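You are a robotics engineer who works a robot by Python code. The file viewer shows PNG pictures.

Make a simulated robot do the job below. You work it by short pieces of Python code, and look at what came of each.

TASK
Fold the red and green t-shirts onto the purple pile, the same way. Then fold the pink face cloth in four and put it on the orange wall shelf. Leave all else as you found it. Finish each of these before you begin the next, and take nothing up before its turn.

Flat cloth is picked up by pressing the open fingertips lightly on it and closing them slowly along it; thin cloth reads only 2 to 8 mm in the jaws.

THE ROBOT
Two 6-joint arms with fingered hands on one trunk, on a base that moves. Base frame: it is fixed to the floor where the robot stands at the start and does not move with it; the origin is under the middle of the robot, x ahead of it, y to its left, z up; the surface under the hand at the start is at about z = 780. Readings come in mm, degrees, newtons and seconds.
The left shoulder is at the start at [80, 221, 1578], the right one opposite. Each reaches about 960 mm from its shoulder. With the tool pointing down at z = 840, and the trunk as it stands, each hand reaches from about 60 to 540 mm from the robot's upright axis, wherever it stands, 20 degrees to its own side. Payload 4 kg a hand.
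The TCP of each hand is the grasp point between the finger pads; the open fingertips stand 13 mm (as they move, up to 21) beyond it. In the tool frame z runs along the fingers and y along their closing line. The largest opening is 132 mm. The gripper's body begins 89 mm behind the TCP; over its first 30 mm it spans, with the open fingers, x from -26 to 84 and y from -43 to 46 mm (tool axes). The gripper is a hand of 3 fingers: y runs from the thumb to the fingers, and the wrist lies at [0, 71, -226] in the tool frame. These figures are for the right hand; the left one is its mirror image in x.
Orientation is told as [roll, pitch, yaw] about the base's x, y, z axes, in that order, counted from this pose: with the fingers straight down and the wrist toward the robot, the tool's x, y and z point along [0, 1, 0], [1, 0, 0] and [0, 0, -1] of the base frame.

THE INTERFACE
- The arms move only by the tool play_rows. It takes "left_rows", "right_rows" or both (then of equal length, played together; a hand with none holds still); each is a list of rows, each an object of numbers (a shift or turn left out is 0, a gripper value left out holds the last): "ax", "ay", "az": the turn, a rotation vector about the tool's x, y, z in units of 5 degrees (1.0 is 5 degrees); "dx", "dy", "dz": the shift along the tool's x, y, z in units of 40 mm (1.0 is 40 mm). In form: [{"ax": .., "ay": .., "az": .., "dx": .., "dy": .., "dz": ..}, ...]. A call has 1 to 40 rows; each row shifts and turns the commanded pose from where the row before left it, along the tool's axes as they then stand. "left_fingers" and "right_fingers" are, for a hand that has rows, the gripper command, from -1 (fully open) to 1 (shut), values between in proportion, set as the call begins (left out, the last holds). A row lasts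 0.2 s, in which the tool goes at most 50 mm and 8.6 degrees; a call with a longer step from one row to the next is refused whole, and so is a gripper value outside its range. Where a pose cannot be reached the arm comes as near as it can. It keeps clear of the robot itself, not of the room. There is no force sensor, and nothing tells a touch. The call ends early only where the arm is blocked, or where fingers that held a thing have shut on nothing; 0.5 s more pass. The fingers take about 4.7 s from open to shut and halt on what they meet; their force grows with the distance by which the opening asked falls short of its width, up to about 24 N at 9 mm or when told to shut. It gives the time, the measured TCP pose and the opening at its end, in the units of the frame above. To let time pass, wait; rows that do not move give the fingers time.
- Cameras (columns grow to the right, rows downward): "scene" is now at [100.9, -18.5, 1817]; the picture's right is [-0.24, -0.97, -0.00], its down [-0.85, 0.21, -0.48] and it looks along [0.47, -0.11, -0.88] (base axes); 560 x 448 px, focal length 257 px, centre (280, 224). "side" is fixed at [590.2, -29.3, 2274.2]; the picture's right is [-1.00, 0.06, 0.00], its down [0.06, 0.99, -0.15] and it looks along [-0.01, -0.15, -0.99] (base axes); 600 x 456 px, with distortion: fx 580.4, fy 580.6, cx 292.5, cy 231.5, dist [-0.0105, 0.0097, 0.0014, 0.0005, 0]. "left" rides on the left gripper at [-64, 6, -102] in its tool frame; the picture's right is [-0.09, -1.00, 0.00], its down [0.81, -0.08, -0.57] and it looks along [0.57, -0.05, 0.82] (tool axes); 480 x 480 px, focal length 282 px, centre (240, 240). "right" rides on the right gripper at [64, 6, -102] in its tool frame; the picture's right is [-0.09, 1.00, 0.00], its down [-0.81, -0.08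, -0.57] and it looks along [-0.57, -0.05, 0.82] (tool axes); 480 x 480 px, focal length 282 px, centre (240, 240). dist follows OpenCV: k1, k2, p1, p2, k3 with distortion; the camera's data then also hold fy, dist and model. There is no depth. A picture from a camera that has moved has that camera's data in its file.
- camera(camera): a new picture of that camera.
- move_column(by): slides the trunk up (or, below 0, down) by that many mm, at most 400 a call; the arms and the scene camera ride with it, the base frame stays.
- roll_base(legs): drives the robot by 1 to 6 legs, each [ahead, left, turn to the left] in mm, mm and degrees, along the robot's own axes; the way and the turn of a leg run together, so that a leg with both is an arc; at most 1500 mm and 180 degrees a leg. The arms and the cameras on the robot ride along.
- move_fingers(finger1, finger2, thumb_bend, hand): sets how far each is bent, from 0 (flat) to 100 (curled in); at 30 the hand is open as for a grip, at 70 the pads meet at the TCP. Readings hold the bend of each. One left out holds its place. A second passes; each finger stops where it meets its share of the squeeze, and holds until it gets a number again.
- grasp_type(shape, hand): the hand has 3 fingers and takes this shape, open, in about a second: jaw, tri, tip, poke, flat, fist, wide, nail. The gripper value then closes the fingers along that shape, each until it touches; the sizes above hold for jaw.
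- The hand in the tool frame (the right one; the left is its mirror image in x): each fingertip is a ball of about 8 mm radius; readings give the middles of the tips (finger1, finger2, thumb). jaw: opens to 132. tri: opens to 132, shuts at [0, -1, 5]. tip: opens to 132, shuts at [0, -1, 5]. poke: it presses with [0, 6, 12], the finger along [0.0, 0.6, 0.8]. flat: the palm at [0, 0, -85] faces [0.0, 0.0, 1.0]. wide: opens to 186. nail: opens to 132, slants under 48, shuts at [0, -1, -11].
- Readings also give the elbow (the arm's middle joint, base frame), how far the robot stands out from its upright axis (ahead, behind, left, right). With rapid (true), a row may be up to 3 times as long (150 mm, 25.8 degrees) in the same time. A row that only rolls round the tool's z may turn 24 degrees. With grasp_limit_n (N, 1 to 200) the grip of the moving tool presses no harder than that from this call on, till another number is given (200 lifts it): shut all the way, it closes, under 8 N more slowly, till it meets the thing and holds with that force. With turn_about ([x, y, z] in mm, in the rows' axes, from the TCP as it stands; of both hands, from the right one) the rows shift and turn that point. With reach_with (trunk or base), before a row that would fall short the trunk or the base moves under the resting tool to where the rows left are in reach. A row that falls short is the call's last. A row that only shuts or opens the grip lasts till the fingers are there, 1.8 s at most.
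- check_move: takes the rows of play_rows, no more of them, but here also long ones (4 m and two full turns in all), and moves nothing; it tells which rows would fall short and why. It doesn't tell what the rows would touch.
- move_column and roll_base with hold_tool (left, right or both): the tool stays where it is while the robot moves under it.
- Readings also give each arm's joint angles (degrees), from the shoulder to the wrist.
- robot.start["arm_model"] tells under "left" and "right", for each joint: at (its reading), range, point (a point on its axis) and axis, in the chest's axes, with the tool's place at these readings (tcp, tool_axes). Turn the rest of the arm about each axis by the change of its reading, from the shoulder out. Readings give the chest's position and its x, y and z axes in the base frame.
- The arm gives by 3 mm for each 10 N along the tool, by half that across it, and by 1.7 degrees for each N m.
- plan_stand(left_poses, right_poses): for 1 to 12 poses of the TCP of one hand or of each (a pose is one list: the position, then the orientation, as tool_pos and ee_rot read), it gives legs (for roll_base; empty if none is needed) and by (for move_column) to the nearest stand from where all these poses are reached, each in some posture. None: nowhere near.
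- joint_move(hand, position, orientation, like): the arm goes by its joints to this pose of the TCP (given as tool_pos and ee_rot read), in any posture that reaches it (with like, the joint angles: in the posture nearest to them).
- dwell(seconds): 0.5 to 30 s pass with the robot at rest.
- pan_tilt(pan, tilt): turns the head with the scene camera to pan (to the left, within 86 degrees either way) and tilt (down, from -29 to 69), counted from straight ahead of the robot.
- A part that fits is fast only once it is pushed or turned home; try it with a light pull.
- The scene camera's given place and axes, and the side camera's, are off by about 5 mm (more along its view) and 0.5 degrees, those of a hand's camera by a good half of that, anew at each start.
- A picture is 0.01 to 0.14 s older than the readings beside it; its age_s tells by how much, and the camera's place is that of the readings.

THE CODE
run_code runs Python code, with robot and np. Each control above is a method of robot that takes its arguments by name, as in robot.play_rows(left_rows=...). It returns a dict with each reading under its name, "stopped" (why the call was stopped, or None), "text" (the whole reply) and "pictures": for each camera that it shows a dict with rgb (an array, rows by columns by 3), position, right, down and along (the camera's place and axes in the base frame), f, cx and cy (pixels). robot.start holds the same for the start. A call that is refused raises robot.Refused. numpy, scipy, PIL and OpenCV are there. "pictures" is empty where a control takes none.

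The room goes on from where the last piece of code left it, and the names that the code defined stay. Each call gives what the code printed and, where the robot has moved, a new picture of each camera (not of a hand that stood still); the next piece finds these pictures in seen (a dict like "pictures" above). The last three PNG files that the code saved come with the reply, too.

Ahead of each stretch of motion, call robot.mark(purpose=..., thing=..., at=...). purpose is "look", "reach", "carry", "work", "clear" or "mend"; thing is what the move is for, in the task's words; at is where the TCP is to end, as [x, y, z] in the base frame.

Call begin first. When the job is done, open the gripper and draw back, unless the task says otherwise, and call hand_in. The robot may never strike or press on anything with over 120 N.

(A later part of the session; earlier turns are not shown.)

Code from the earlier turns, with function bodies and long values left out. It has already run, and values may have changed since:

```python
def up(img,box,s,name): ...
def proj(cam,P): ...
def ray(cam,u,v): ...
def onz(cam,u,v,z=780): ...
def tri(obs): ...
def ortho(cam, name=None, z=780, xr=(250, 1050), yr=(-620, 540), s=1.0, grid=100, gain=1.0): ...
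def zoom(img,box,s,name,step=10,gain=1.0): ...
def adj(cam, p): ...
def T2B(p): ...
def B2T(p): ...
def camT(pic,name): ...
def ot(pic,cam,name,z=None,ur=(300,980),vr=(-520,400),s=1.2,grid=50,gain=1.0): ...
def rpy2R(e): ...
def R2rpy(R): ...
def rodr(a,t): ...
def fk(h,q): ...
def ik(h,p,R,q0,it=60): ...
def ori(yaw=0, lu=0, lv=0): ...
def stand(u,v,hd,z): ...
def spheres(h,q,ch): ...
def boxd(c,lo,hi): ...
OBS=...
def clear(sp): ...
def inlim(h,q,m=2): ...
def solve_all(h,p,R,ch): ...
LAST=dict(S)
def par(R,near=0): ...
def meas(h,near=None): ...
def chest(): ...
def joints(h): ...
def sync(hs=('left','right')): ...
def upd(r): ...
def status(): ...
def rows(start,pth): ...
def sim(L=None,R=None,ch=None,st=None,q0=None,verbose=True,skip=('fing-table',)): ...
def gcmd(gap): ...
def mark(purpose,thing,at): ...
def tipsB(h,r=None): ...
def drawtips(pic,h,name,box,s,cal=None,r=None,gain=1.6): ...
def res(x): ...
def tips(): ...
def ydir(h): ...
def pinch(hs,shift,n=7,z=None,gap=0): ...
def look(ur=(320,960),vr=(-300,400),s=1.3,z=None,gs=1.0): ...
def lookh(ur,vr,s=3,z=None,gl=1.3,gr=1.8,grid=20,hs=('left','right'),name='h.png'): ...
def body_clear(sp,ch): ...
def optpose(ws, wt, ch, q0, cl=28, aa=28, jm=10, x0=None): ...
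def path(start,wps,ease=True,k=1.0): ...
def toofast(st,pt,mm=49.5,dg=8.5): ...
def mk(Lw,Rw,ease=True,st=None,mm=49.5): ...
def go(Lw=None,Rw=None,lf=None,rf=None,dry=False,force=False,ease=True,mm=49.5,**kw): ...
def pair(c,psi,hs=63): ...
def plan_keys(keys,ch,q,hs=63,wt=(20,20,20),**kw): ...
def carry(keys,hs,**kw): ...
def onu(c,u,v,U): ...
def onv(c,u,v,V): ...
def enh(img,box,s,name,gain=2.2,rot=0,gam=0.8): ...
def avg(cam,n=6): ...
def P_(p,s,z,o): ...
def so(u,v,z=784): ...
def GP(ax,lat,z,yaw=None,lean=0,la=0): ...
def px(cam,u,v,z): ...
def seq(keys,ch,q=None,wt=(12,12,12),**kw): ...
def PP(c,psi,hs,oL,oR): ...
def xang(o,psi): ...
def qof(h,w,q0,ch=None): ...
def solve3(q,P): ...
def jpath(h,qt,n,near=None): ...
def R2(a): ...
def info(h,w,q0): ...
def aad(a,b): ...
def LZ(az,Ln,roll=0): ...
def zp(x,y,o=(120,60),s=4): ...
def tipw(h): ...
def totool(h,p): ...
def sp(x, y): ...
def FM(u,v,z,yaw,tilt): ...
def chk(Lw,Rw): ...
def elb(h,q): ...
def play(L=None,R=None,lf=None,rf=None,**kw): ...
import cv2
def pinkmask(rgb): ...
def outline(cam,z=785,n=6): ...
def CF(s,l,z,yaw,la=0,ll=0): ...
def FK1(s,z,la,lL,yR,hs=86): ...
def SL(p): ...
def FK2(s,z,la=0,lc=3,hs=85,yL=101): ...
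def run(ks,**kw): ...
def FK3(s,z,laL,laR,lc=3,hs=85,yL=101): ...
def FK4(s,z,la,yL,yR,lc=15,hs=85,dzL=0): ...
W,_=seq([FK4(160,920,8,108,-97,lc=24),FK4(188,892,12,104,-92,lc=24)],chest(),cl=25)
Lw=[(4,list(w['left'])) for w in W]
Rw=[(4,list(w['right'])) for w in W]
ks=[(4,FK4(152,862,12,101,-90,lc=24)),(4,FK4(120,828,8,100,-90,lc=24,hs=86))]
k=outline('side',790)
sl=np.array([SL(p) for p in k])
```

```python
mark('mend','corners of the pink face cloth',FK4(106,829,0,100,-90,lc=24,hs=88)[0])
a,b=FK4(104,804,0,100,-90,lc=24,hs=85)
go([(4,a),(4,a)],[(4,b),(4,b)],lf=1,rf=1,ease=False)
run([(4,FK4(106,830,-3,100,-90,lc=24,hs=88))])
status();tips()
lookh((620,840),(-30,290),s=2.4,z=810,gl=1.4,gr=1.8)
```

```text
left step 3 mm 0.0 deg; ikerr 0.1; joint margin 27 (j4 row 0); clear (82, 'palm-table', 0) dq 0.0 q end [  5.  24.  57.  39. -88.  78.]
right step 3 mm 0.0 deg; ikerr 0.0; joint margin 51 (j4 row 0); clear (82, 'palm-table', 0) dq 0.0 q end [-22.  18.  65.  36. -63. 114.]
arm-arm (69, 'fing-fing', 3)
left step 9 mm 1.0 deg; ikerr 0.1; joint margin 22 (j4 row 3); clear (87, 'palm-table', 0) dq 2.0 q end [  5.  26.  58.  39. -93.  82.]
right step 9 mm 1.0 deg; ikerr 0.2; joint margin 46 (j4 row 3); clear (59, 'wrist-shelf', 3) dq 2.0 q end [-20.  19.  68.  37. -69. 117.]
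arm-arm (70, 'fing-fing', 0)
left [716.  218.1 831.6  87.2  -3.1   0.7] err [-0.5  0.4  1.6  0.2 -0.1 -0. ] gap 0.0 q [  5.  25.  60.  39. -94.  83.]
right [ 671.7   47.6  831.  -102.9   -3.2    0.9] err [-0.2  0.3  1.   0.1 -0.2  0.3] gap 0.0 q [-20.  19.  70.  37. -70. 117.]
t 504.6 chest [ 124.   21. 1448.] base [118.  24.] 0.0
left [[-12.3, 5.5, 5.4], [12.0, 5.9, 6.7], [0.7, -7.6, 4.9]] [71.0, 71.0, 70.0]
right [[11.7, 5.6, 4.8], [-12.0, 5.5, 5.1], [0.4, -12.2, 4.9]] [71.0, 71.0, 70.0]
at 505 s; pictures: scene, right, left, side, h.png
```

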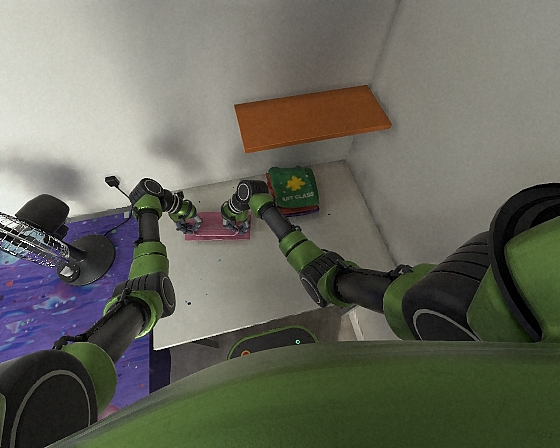

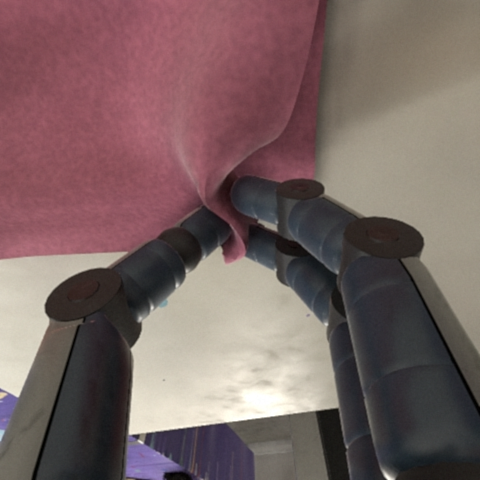

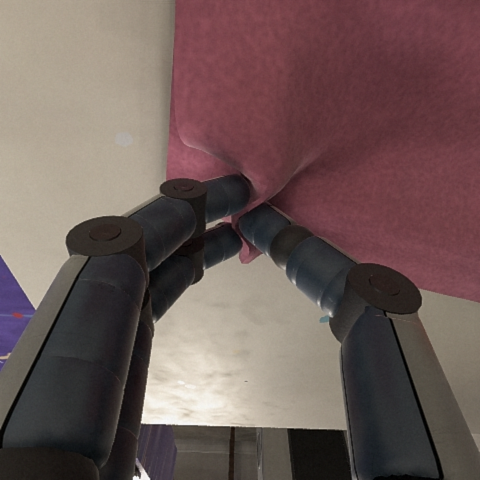

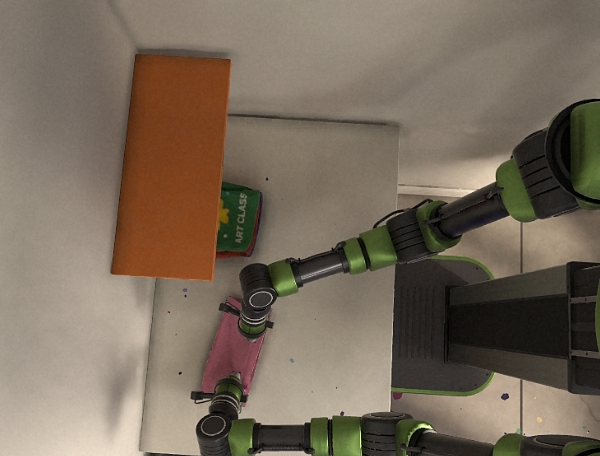

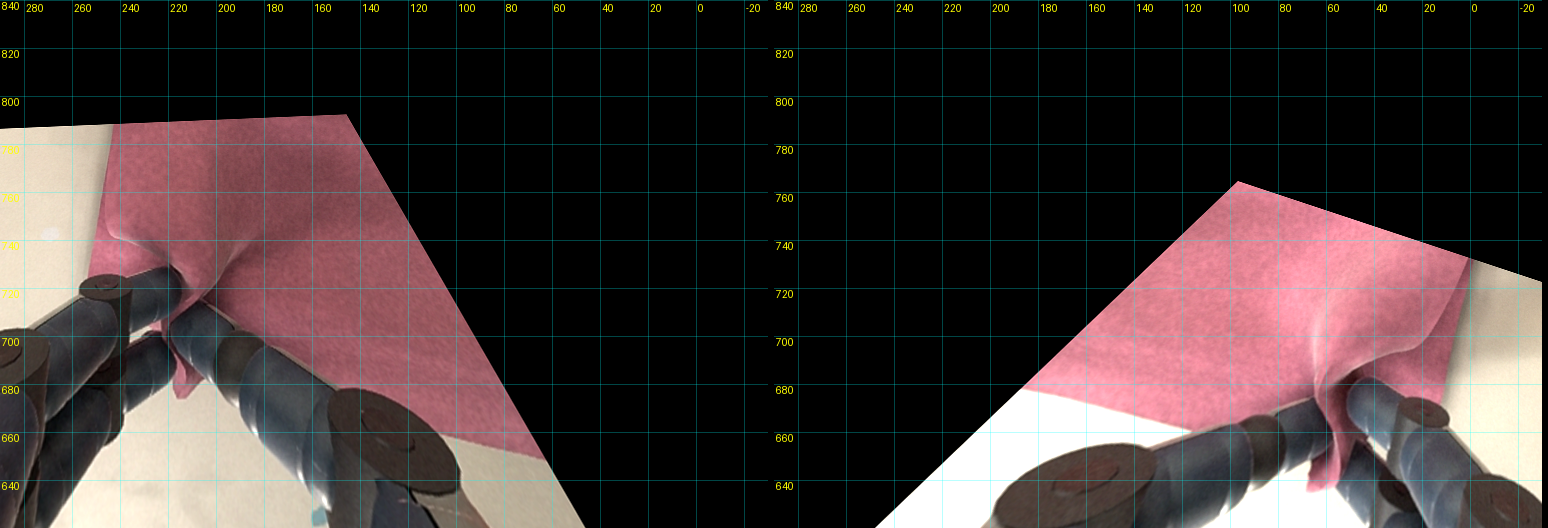

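```python
mark('clear','pink face cloth',FK4(108,845,0,100,-90,lc=24,hs=94)[0])
run([(3,FK4(107,834,-3,100,-90,lc=24,hs=90)),(3,FK4(108,845,-2,100,-90,lc=24,hs=94))],lf=gcmd(40),rf=gcmd(40))
status()
lookh((620,840),(-30,290),s=2.4,z=788,gl=1.4,gr=1.8)
look(ur=(580,880),vr=(-60,300),s=2.1,gs=1.4)
```

```text
left step 5 mm 0.5 deg; ikerr 0.1; joint margin 20 (j4 row 5); clear (109, 'palm-table', 0) dq 1.0 q end [  5.  25.  62.  39. -95.  83.]
right step 5 mm 0.5 deg; ikerr 0.1; joint margin 43 (j4 row 5); clear (54, 'wrist-shelf', 4) dq 2.0 q end [-20.  18.  73.  36. -72. 118.]
arm-arm (76, 'fing-fing', 0)
left [719.1 223.9 846.3  87.2  -2.    0.5] err [-0.6  0.8  1.3  0.2 -0.   0. ] gap 40.7 q [  5.  24.  64.  39. -95.  84.]
right [ 672.7   41.   845.8 -102.8   -2.1    0.5] err [ 0.2 -0.1  0.8  0.2 -0.2  0. ] gap 40.3 q [-20.  18.  74.  36. -72. 118.]
t 507.4 chest [ 124.   21. 1448.] base [118.  24.] 0.0
at 507 s; pictures: scene, right, left, side, h.png, o.png
```

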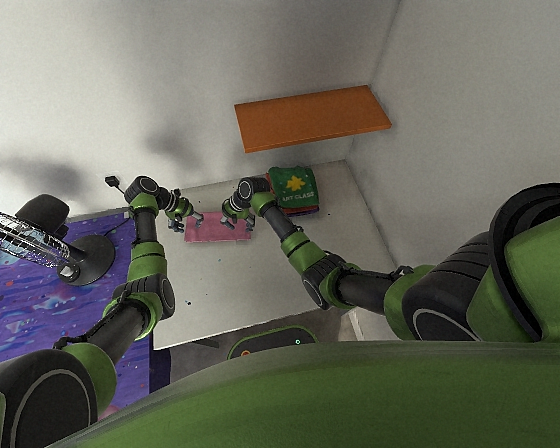

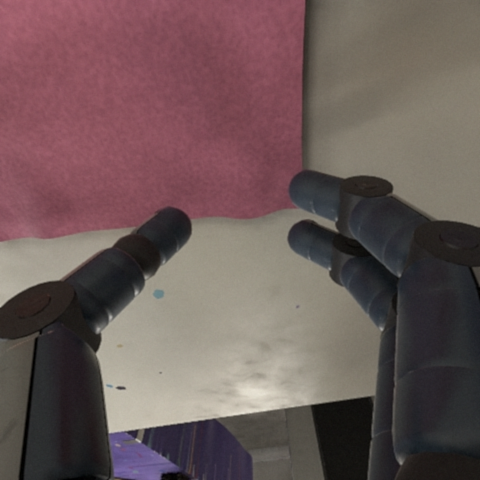

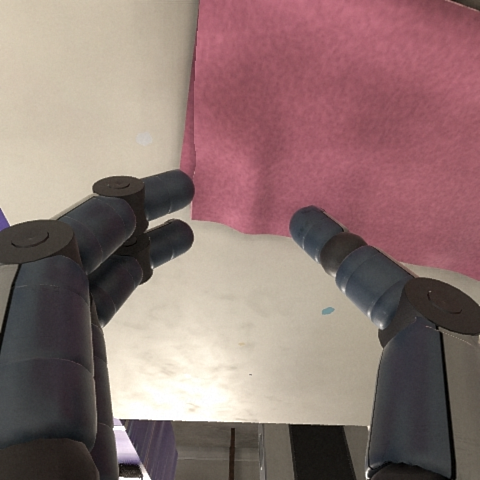

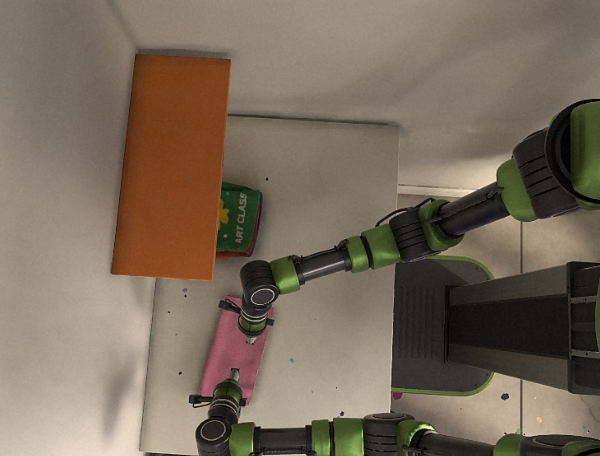

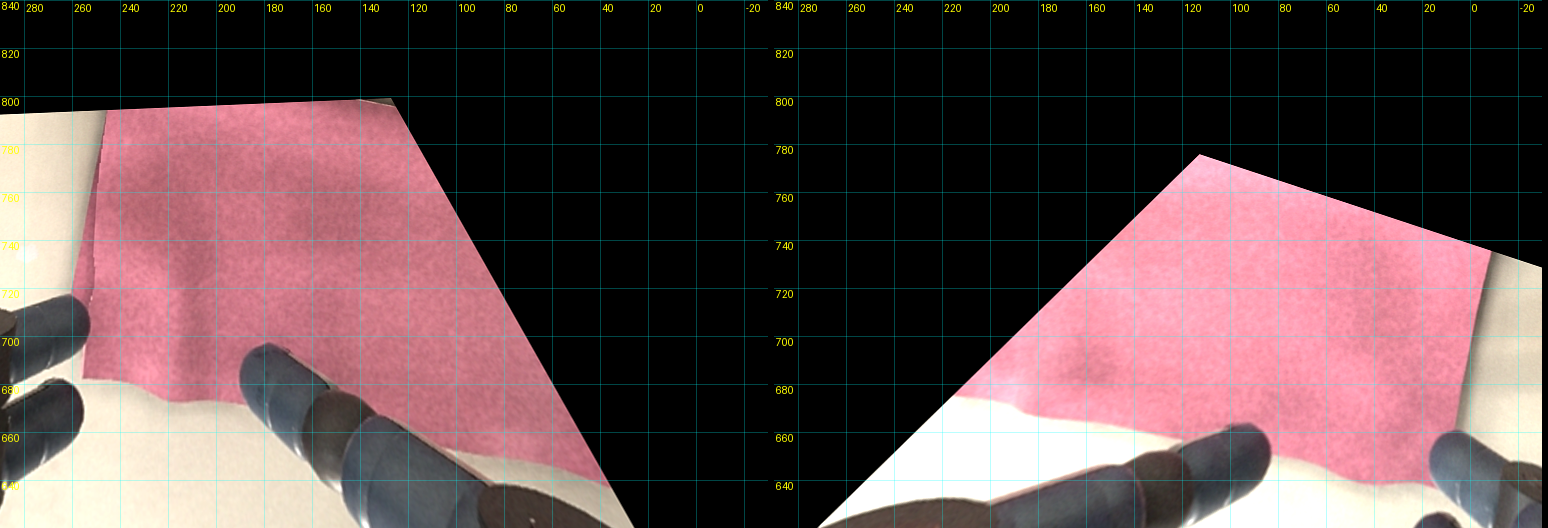

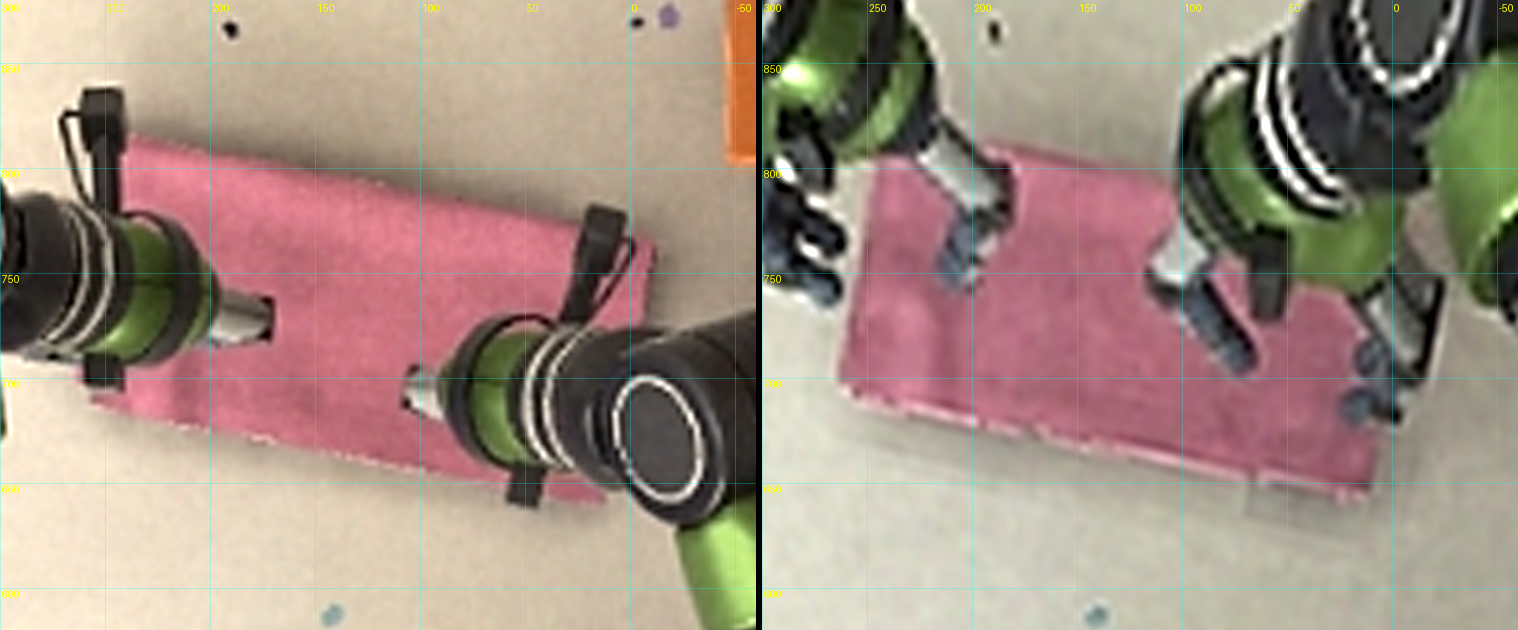

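```python
for cam in('side','scene'):
    k=outline(cam,789);print(cam,np.round(np.r_[cv2.minAreaRect(k.astype('f4'))[0],cv2.minAreaRect(k.astype('f4'))[1],cv2.minAreaRect(k.astype('f4'))[2]],1))
cR=camT(avg('right'),'right');cL=camT(avg('left'),'left')
print('R side edge',[np.round(onz(cR,*p,787)[:2],1) for p in[(306,0),(303,100),(302,168),(290,209)]])
print('L side edge',[np.round(onz(cL,*p,789)[:2],1) for p in[(199,0),(195,100),(192,220)]],'bottom',np.round(onz(cL,181,168,785)[:2],1))
AN=-12.0;PC=np.array([727.,123.]);pa=R2(AN)@[1,0];pl=R2(AN)@[0,1]
ch=chest();q=joints('left')
for l,z,ll,la,y in[(-94,830,0,0,90),(-94,794,0,0,90),(-70,860,-12,5,90),(-10,890,-30,10,90),(50,865,-45,10,90),(85,828,-60,10,90),(85,828,-60,25,80),(85,828,-68,20,90)]:
    w=CF(-5,l,z,y,la,ll);q,e=qof('left',w,q);sp_=spheres('left',q,ch)
    print(np.round(w),np.round(q),round(e,1),'body',round(min(body_clear(sp_,ch))),min((round(boxd(c,*b)-r),n+'-'+k) for c,r,n in sp_ for k,b in OBS.items()))
```

```text
side [730.3 143.5 224.2 130.6  79. ]
scene [729.4 126.1 258.2 135.   79.7]
R side edge [array([735.4,  -9.4]), array([697.5,  -1. ]), array([661.8,   6.3]), array([636.7,  18.8])]
L side edge [array([794.1, 245.5]), array([755.4, 249.2]), array([682.6, 255.1])] bottom [716.9 260.2]
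[703.  32. 830.  78.   0.   0.] [-15.  26.  57.  40. -83.  89.] 0.0 body 152 (80, 'wrist-shelf')
[703.  32. 794.  78.   0.   0.] [-15.  29.  47.  41. -77.  84.] 0.1 body 155 (48, 'fing-table')
[708.  56. 860.  78.   2. -13.] [ -8.  22.  65.  52. -89.  82.] 0.0 body 151 (105, 'fing-table')
[720. 114. 890.  78.   4. -31.] [  5.  24.  59.  69. -98.  70.] 0.0 body 160 (118, 'fing-table')
[733. 173. 865.  78.   0. -46.] [  14.   40.   21.   74. -107.   48.] 21.3 body 186 (90, 'fing-table')
[740. 207. 828.  78.  -3. -61.] [  19.   36.   21.   81. -123.   47.] 120.5 body 183 (98, 'fing-table')
[740. 207. 828.  68.  12. -64.] [  20.   35.   21.   77. -124.   23.] 108.4 body 181 (92, 'fing-table')
[740. 207. 828.  78.   5. -71.] [  21.   34.   21.   90. -130.   42.] 148.2 body 179 (81, 'wrist-table')
at 507 s; pictures: none, as the robot has not moved
```

```python
PC0=np.array([729.,125.]);AN0=-11.5
def setf(c,an):
    global PC,AN,pa,pl
    PC=np.array(c,float);AN=an;pa=R2(AN)@[1,0];pl=R2(AN)@[0,1]
def rep(h,w,q0,ch):
    q,e=qof(h,w,q0,ch);sp_=spheres(h,q,ch)
    print(np.round(w),np.round(q),round(e,1),'body',round(min(body_clear(sp_,ch))),min((round(boxd(c,*b)-r),n+'-'+k) for c,r,n in sp_ for k,b in OBS.items() if n+'-'+k!='fing-table'));return q
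for c,an in(((560,90),-12),((560,90),-22)):
    setf(c,an);q=joints('right');print(c,an)
    for l,z,ll in[(94,794,0),(70,860,12),(10,890,30),(-50,865,48),(-85,830,65),(-85,828,75),(-25,800,0),(-10,800,-40)]:q=rep('right',CF(-5,l,z,-90,0,ll),q,ch)
print('shelf')
for dz in(0,130):
  ch2=(ch[0]+[0,0,dz],ch[1]);q=joints('right')
  for w in([600,-60,1100,-50,35,5],[700,-150,1260,-20,50,0],[850,-180,1250,-10,45,0],[800,-180,1185,-5,50,0],[800,-180,1185,-5,30,0]):q=rep('right',w,q,ch2)
```

```text
(560, 90) -12
[ 575.  183.  794. -102.    0.    0.] [-41.  16.  67.  29. -53. 131.] 0.0 body 118 (73, 'palm-table')
[ 570.  160.  860. -102.    2.   12.] [-35.   6.  88.  39. -58. 127.] 0.0 body 106 (137, 'palm-table')
[ 557.  101.  890. -102.    6.   29.] [-22.  -5.  98.  65. -59. 106.] 0.0 body 108 (156, 'palm-table')
[ 545.   42.  865. -102.   10.   47.] [ -6. -10.  87.  92. -72.  78.] 0.2 body 91 (101, 'cam-pile')
[ 537.    8.  830. -102.   14.   64.] [  5.  -3.  62. 107. -92.  58.] 0.0 body 112 (12, 'wrist-table')
[ 537.    8.  828. -102.   16.   73.] [   5.    4.   44.  113. -102.   48.] 0.0 body 124 (-28, 'wrist-table')
[ 550.   67.  800. -102.    0.    0.] [-30.   2.  87.  32. -63. 124.] 0.0 body 113 (79, 'palm-table')
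[ 553.   81.  800. -102.   -8.  -39.] [-45.  26.  52.   0. -78. 147.] 0.0 body 122 (56, 'palm-table')
(560, 90) -22
[ 591.  179.  794. -112.    0.    0.] [-41.  17.  66.  23. -48. 142.] 0.0 body 119 (73, 'palm-table')
[ 582.  157.  860. -112.    4.   11.] [-36.   6.  88.  32. -51. 138.] 0.0 body 105 (137, 'palm-table')
[ 559.  101.  890. -112.   11.   28.] [-25.  -9. 101.  60. -48. 113.] 0.0 body 100 (156, 'palm-table')
[ 537.   46.  865. -112.   18.   45.] [-10. -16.  93.  96. -58.  76.] 0.0 body 72 (111, 'palm-table')
[ 524.   13.  830. -112.   24.   60.] [  1. -11.  69. 114. -81.  54.] 0.0 body 81 (13, 'wrist-table')
[ 524.   13.  828. -112.   28.   70.] [  2.  -5.  54. 122. -92.  45.] 0.0 body 108 (-27, 'wrist-table')
[ 546.   69.  800. -112.    0.    0.] [-32.  -0.  88.  27. -57. 136.] 0.0 body 112 (79, 'palm-table')
[ 552.   83.  800. -112.  -15.  -37.] [-43.  28.  49.   0. -77. 155.] 0.1 body 127 (56, 'palm-table')
shelf
[ 600  -60 1100  -50   35    5] [ -12.    3.  135.   37. -118.   75.] 0.0 body 83 (143, 'fing-shelf')
[ 700 -150 1260  -20   50    0] [  -4.   31.  130.   22. -146.   38.] 0.0 body 163 (149, 'fing-shelf')
[ 850 -180 1250  -10   45    0] [  -1.   46.   95.    9. -135.   15.] 0.0 body 184 (94, 'fing-back')
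[ 800 -180 1185   -5   50    0] [  -1.   31.  109.    4. -130.    8.] 0.0 body 164 (29, 'fing-shelf')
[ 800 -180 1185   -5   30    0] [  -1.   43.   93.    6. -145.   10.] 0.0 body 180 (49, 'fing-shelf')
[ 600  -60 1100  -50   35    5] [-12.  -8. 121.  33. -98.  61.] 0.0 body 94 (143, 'fing-shelf')
[ 700 -150 1260  -20   50    0] [  -4.   13.  127.   15. -126.   28.] 0.0 body 118 (149, 'fing-shelf')
[ 850 -180 1250  -10   45    0] [  -1.   34.   92.    7. -120.   12.] 0.0 body 169 (94, 'fing-back')
[ 800 -180 1185   -5   50    0] [  -1.   20.  102.    3. -111.    6.] 0.0 body 148 (29, 'fing-shelf')
[ 800 -180 1185   -5   30    0] [  -1.   32.   87.    5. -129.    8.] 0.0 body 167 (49, 'fing-shelf')
at 507 s; pictures: none, as the robot has not moved
```

```python
print(LAST['trunk travel left (down, up)'])
ch2=(ch[0]+[0,0,130],ch[1])
for yaw,lu,lv in[(-90,0,0),(-90,20,0),(-90,30,-15),(-90,30,20),(-60,35,0),(-45,45,-10),(-120,10,0),(-150,0,0),(-10,62,0)]:
    for p in([840,-240,1265],[840,-140,1180]):rep('right',[*p,yaw,lu,lv],np.array([-5,35,90,30,-100,90.]),ch2)
```

```text
[-702.0, 138.0]
[ 840 -240 1265  -90    0    0] [  10.   53.   61.   44. -115.   99.] 0.1 body 198 (21, 'cam-back')
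[ 840 -140 1180  -90    0    0] [   1.   47.   58.   41. -102.   99.] 0.0 body 187 (21, 'cam-back')
[ 840 -240 1265  -90   20    0] [  11.   40.   84.   46. -107.   92.] 0.0 body 183 (63, 'cam-back')
[ 840 -140 1180  -90   20    0] [  1.  33.  81.  41. -94.  92.] 0.1 body 169 (61, 'fing-shelf')
[ 840 -240 1265  -90   30  -15] [   6.   33.   96.   29. -102.   86.] 0.0 body 171 (85, 'cam-back')
[ 840 -140 1180  -90   30  -15] [ -5.  27.  90.  23. -88.  90.] 0.1 body 157 (50, 'fing-shelf')
[ 840 -240 1265  -90   30   20] [  19.   35.   83.   68. -100.   84.] 0.0 body 179 (56, 'wrist-rwall')
[ 840 -140 1180  -90   30   20] [  9.  27.  82.  63. -88.  80.] 0.0 body 164 (42, 'fing-shelf')
[ 840 -240 1265  -60   35    0] [  11.   36.   90.   40. -115.   60.] 0.0 body 178 (101, 'cam-back')
[ 840 -140 1180  -60   35    0] [   0.   29.   87.   35. -101.   61.] 0.0 body 163 (48, 'fing-shelf')
[ 840 -240 1265  -45   45  -10] [   6.   31.   98.   21. -115.   42.] 0.0 body 169 (112, 'fing-back')
[ 840 -140 1180  -45   45  -10] [  -5.   25.   92.   16. -100.   47.] 0.0 body 155 (30, 'fing-shelf')
[ 840 -240 1265 -120   10    0] [ 10.  40.  84.  39. -97. 121.] 0.0 body 184 (53, 'cam-back')
[ 840 -140 1180 -120   10    0] [  0.  34.  81.  34. -83. 122.] 0.0 body 169 (53, 'cam-back')
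[ 840 -240 1265 -150    0    0] [  8.  42.  82.  23. -91. 150.] 0.1 body 185 (58, 'cam-back')
[ 840 -140 1180 -150    0    0] [ -2.  36.  78.  18. -78. 154.] 0.0 body 171 (58, 'cam-back')
[ 840 -240 1265  -10   62    0] [   7.   24.  105.    9. -106.    4.] 0.0 body 157 (93, 'fing-shelf')
[ 840 -140 1180  -10   62    0] [ -5.  18.  98.   4. -93.  13.] 0.1 body 144 (8, 'fing-shelf')
at 507 s; pictures: none, as the robot has not moved
```

```python
setf(PC0,AN0)
a0=CF(-36,82,797.3,100);b0=CF(-38,-82,797.3,-90)
go([(5,a0)],[(5,b0)])
status()
d=np.array([-169,-35,0,0,0,0.])
mark('work','pink face cloth',np.array(b0)+d)
go([(4,list(np.array(a0)+d*.25))],[(4,list(np.array(b0)+d*.25))])
status()
look(ur=(560,860),vr=(-60,300),s=2.1,gs=1.4)
```

```text
left step 15 mm 0.7 deg; ikerr 0.2; joint margin 21 (j4 row 0); clear (76, 'palm-table', 4) dq 2.0 q end [  4.  23.  57.  40. -86.  79.]
right step 15 mm 0.7 deg; ikerr 0.1; joint margin 44 (j4 row 0); clear (56, 'wrist-shelf', 0) dq 3.0 q end [-21.  20.  62.  37. -63. 111.]
arm-arm (63, 'fing-fing', 4)
left [709.5 213.8 799.9  88.6  -0.1   0.4] err [-0.5  1.2  2.6  0.1 -0.1  0.4] gap 40.3 q [  5.  23.  58.  39. -87.  80.]
right [ 675.1   52.4  800.  -101.4   -0.2    0.1] err [-0.4  0.1  2.7  0.1 -0.2  0.1] gap 40.3 q [-22.  20.  63.  37. -64. 112.]
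t 508.9 chest [ 122.   20. 1449.] base [118.  24.] 0.0
left step 15 mm 0.0 deg; ikerr 0.1; joint margin 26 (j4 row 3); clear (76, 'palm-table', 0) dq 4.0 q end [  4.  15.  68.  40. -89.  82.]
right step 15 mm 0.0 deg; ikerr 0.1; joint margin 50 (j4 row 3); clear (76, 'palm-table', 0) dq 4.0 q end [-22.  12.  73.  36. -65. 114.]
arm-arm (63, 'fing-fing', 0)
left [668.6 204.6 800.1  88.6   0.1   0.4] err [0.8 0.8 2.8 0.1 0.1 0.4] gap 40.0 q [  4.  15.  70.  39. -89.  82.]
right [ 634.2   44.2  800.3 -101.3    0.     0.2] err [1.1 0.8 3.  0.2 0.  0.2] gap 39.2 q [-23.  12.  74.  36. -65. 114.]
t 510.3 chest [ 123.   21. 1449.] base [118.  24.] 0.0
at 510 s; pictures: scene, right, left, side, o.png
```

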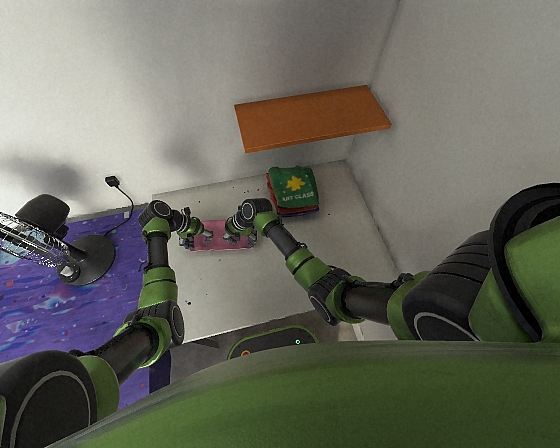

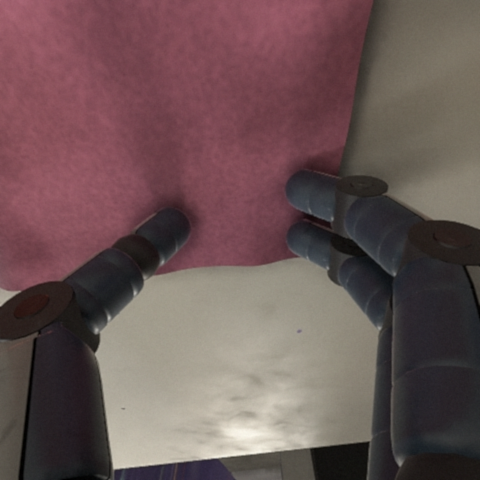

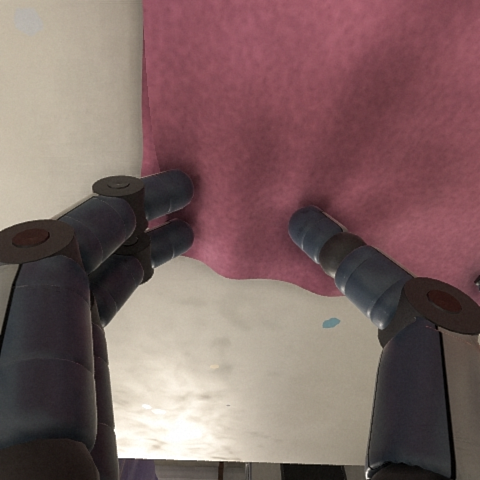

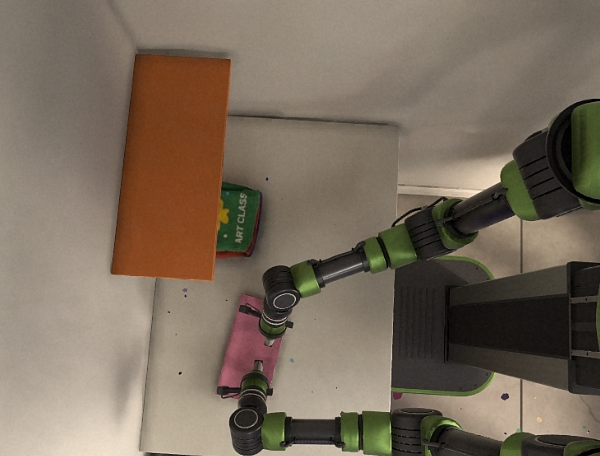

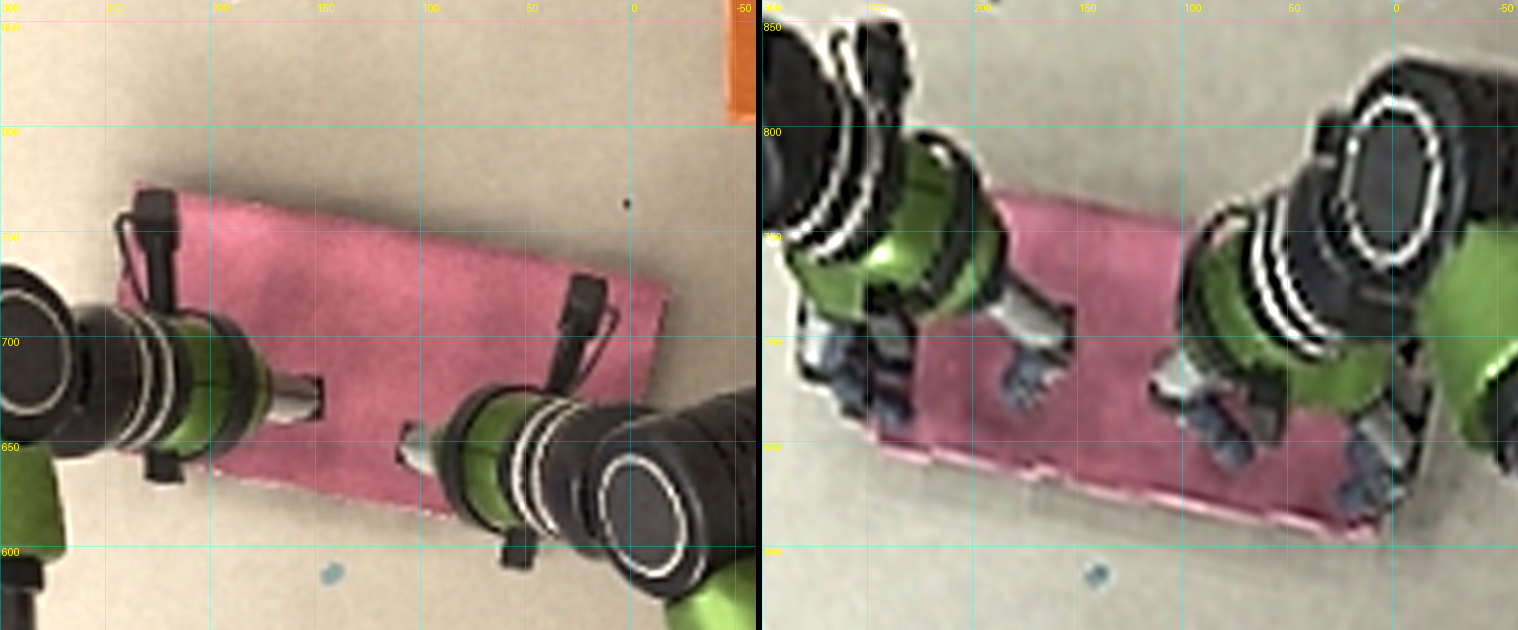

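```python
go([(7,list(np.array(a0)+d))],[(7,list(np.array(b0)+d))])
setf(PC0+d[:2],AN0)
eR=CF(-3,90,822,-90)
Lw=[(3,[542,182,828,89,3,0]),(7,[545,330,890,100,18,5])]
Rw=[(3,[508,20,828,-101.5,0,0]),(7,eR)]
L,R=mk(Lw,Rw);print(sim(L,R)[0]);chk(Lw,Rw)
```

```text
left step 28 mm 0.0 deg; ikerr 0.1; joint margin 24 (j4 row 3); clear (76, 'palm-table', 0) dq 5.0 q end [  1.  -5.  93.  40. -90.  87.]
right step 28 mm 0.0 deg; ikerr 0.1; joint margin 49 (j4 row 3); clear (76, 'palm-table', 0) dq 5.0 q end [-27.  -8.  96.  34. -65. 120.]
arm-arm (63, 'fing-fing', 0)
left step 33 mm 3.8 deg; ikerr 0.1; joint margin 19 (j4 row 9); clear (82, 'palm-table', 0) dq 5.0 q end [ 27. -12. 114.  42. -96.  72.]
right step 36 mm 0.0 deg; ikerr 0.2; joint margin 39 (j5 row 9); clear (84, 'palm-table', 0) dq 6.0 q end [-40.  15.  73.  28. -58. 133.]
arm-arm (60, 'fing-palm', 7)
True
every row is in reach
at 512 s; pictures: scene, right, left, side
```

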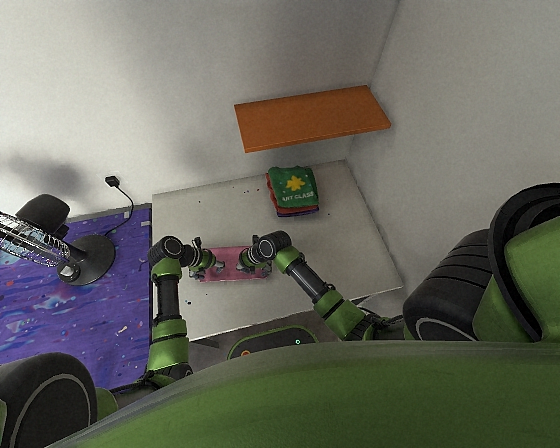

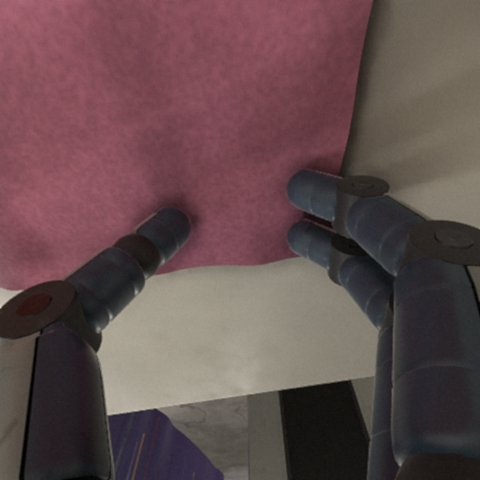

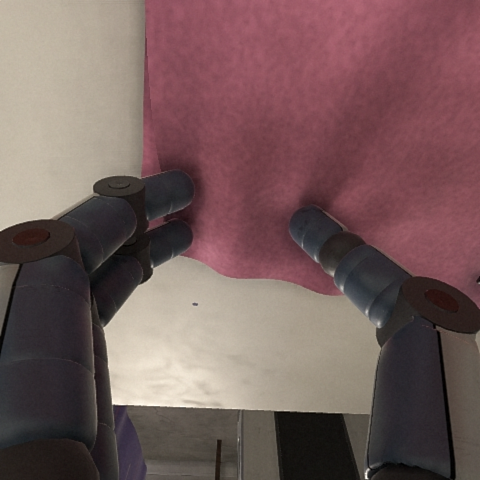

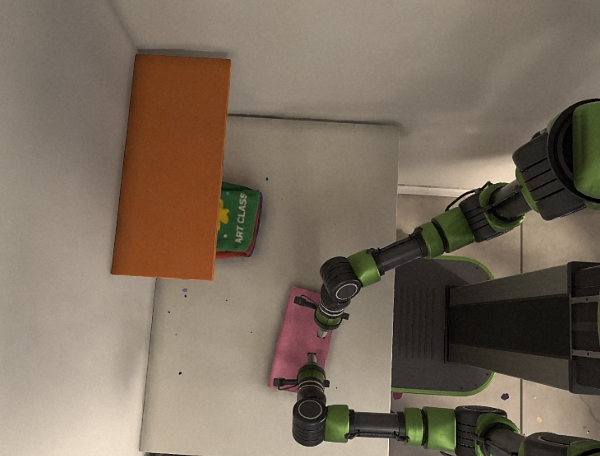

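```python
mark('reach','left end of the pink face cloth',eR)
go(Lw,Rw,lf=gcmd(40),rf=gcmd(37))
status()
ot(avg('right'),'right','right.png',788,(470,690),(60,280),4,20,gain=1.7)
print([SL(p) for p in tipw('right')],np.round(tipw('right')))
look(ur=(420,720),vr=(-80,280),s=2.1,z=788,gs=1.4)
```

```text
left step 33 mm 3.8 deg; ikerr 0.1; joint margin 19 (j4 row 9); clear (82, 'palm-table', 0) dq 5.0 q end [ 27. -12. 114.  42. -96.  72.]
right step 36 mm 0.0 deg; ikerr 0.2; joint margin 39 (j5 row 9); clear (84, 'palm-table', 0) dq 6.0 q end [-40.  15.  73.  28. -58. 133.]
arm-arm (60, 'fing-palm', 7)
left [543.9 331.1 891.9 100.2  18.    5.4] err [-1.1  1.1  1.9  0.2  0.   0.4] gap 40.0 q [ 28. -13. 115.  42. -96.  72.]
right [ 574.3  179.   822.7 -101.3   -0.3    0.2] err [-0.7  0.2  0.7  0.2 -0.3  0.2] gap 37.0 q [-41.  15.  74.  28. -58. 134.]
t 514.9 chest [ 122.   21. 1448.] base [118.  24.] 0.0
[array([ 8.9, 62.4]), array([-15.5,  64.4]), array([ -3.7, 119.2])] [[581. 149. 818.]
 [558. 156. 818.]
 [580. 208. 818.]]
at 515 s; pictures: scene, right, left, side, right.png, o.png
```

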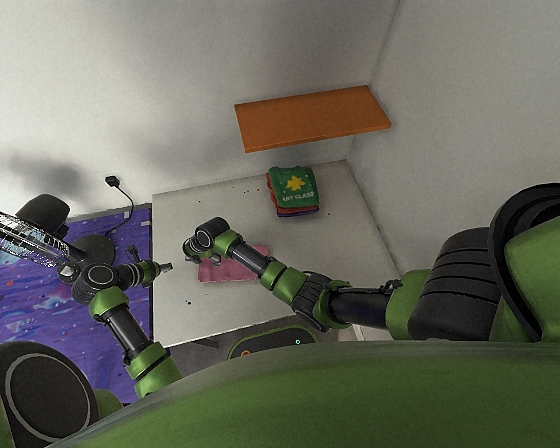

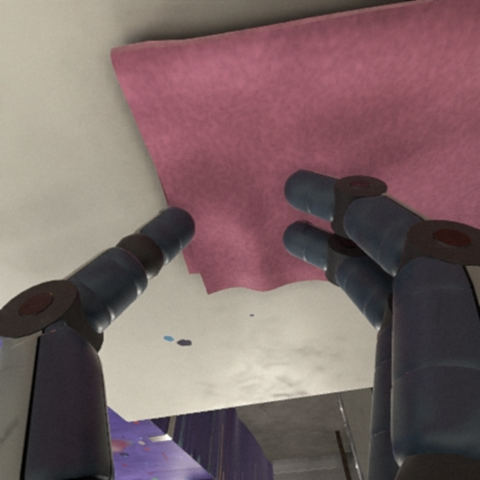

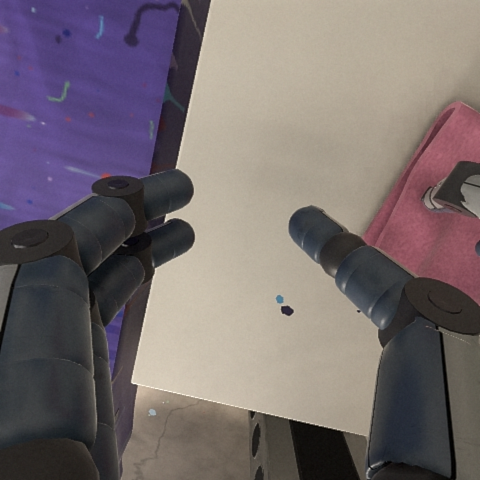

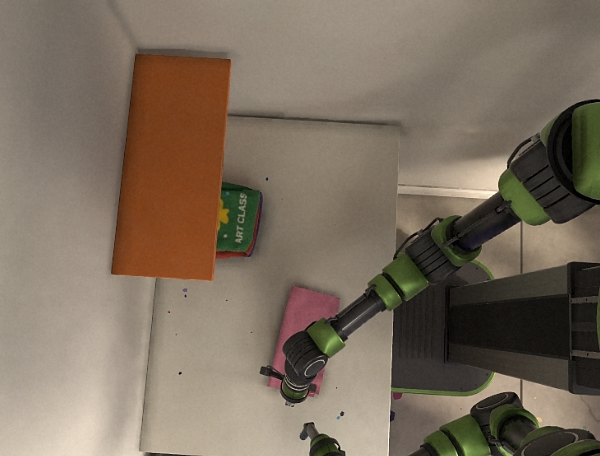

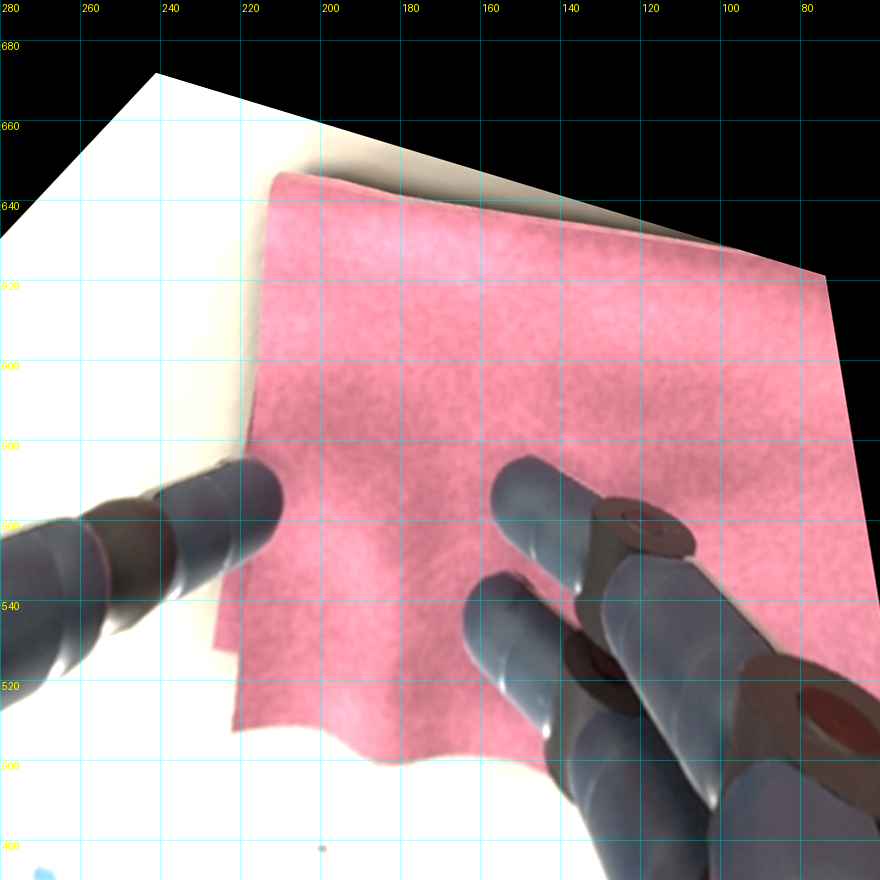

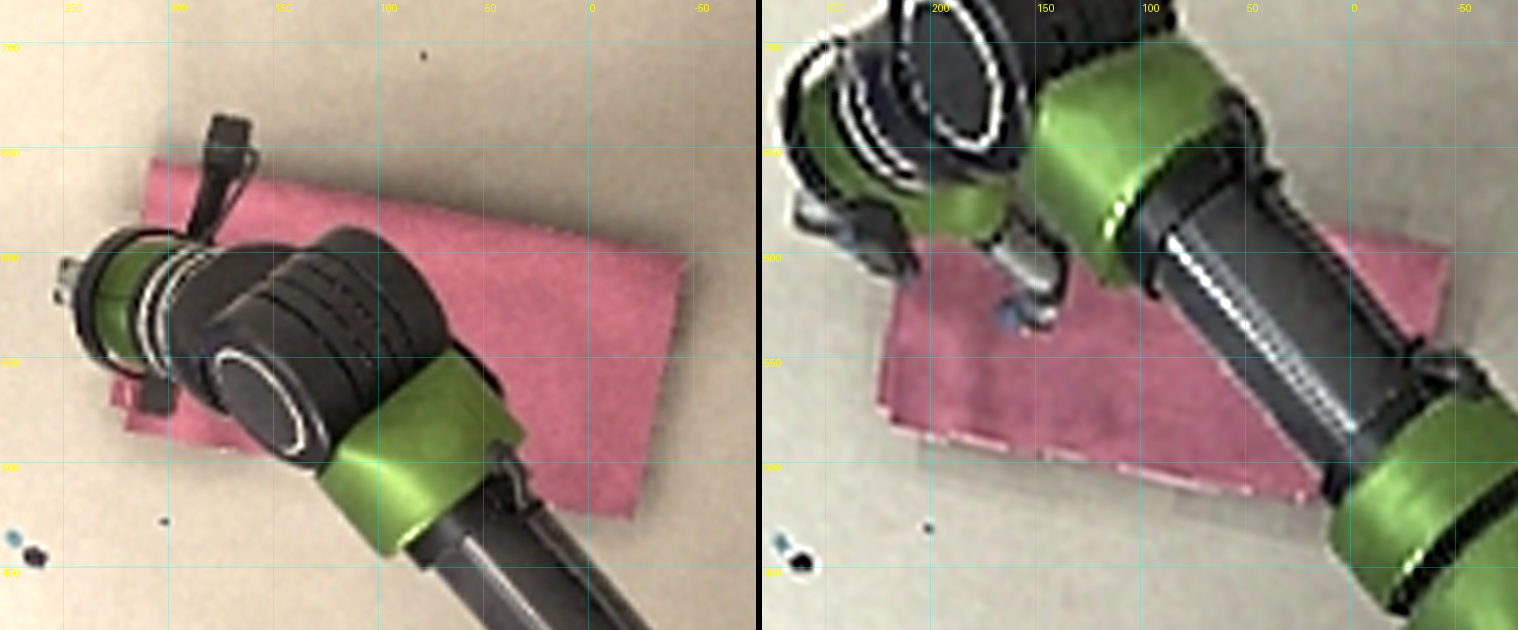

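```python
p0=CF(-6,95,797,-90)
go(None,[(4,p0)],rf=gcmd(34))
mark('work','second fold of the pink face cloth',p0)
pinch(('right',),13,n=7,z=794.8)
status();tips()
go(None,[(4,CF(-6,76,830,-90,0,4))])
status();tips()
enh(avg('left')['rgb'],(320,60,480,300),4,'s1.png',gain=1.5)
enh(avg('right')['rgb'],(80,20,400,340),3,'s3.png',gain=1.8)
```

```text
right step 9 mm 0.0 deg; ikerr 0.2; joint margin 39 (j5 row 0); clear (76, 'palm-table', 3) dq 2.0 q end [-41.  16.  67.  29. -53. 131.]
arm-arm (54, 'fing-palm', 3)
right step 4 mm 0.0 deg; ikerr 0.1; joint margin 41 (j5 row 0); clear (74, 'palm-table', 0) dq 1.0 q end [-40.  15.  69.  30. -54. 130.]
arm-arm (57, 'fing-palm', 0)
left [544.1 330.9 891.8 100.3  18.1   5.4] err [-0.9  0.9  1.8  0.3  0.1  0.4] gap 40.0 q [ 28. -13. 115.  42. -96.  72.]
right [ 570.7  172.4  798.6 -101.3   -0.     0.3] err [ 0.3  0.9  3.8  0.2 -0.   0.3] gap 4.1 q [-40.  14.  70.  30. -55. 131.]
t 518.0 chest [ 121.   21. 1448.] base [118.  24.] 0.0
left [[-11.7, 28.0, 5.2], [12.2, 28.1, 5.8], [-0.2, -29.4, 4.4]] [58.0, 58.0, 58.0]
right [[12.2, 5.7, 3.8], [-11.9, 5.7, 5.1], [-0.1, -12.0, 3.5]] [71.0, 71.0, 68.0]
right step 12 mm 1.4 deg; ikerr 0.1; joint margin 42 (j5 row 3); clear (79, 'palm-table', 0) dq 4.0 q end [-38.  11.  79.  32. -58. 130.]
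arm-arm (67, 'fing-palm', 0)
left [544.1 331.  891.8 100.3  18.1   5.4] err [-0.9  1.   1.8  0.3  0.1  0.4] gap 40.0 q [ 28. -13. 115.  42. -96.  72.]
right [ 568.8  165.5  831.  -101.3    0.8    3.8] err [-0.5 -0.1  1.   0.2 -0.  -0.1] gap 3.3 q [-39.  11.  80.  32. -58. 131.]
t 519.3 chest [ 122.   21. 1448.] base [118.  24.] 0.0
left [[-11.7, 28.0, 5.2], [12.2, 28.1, 5.8], [-0.2, -29.4, 4.4]] [58.0, 58.0, 58.0]
right [[11.2, 5.8, 4.5], [-11.9, 5.7, 5.1], [-0.1, -12.0, 3.5]] [71.0, 71.0, 68.0]
at 519 s; pictures: scene, right, side, s1.png, s3.png
```

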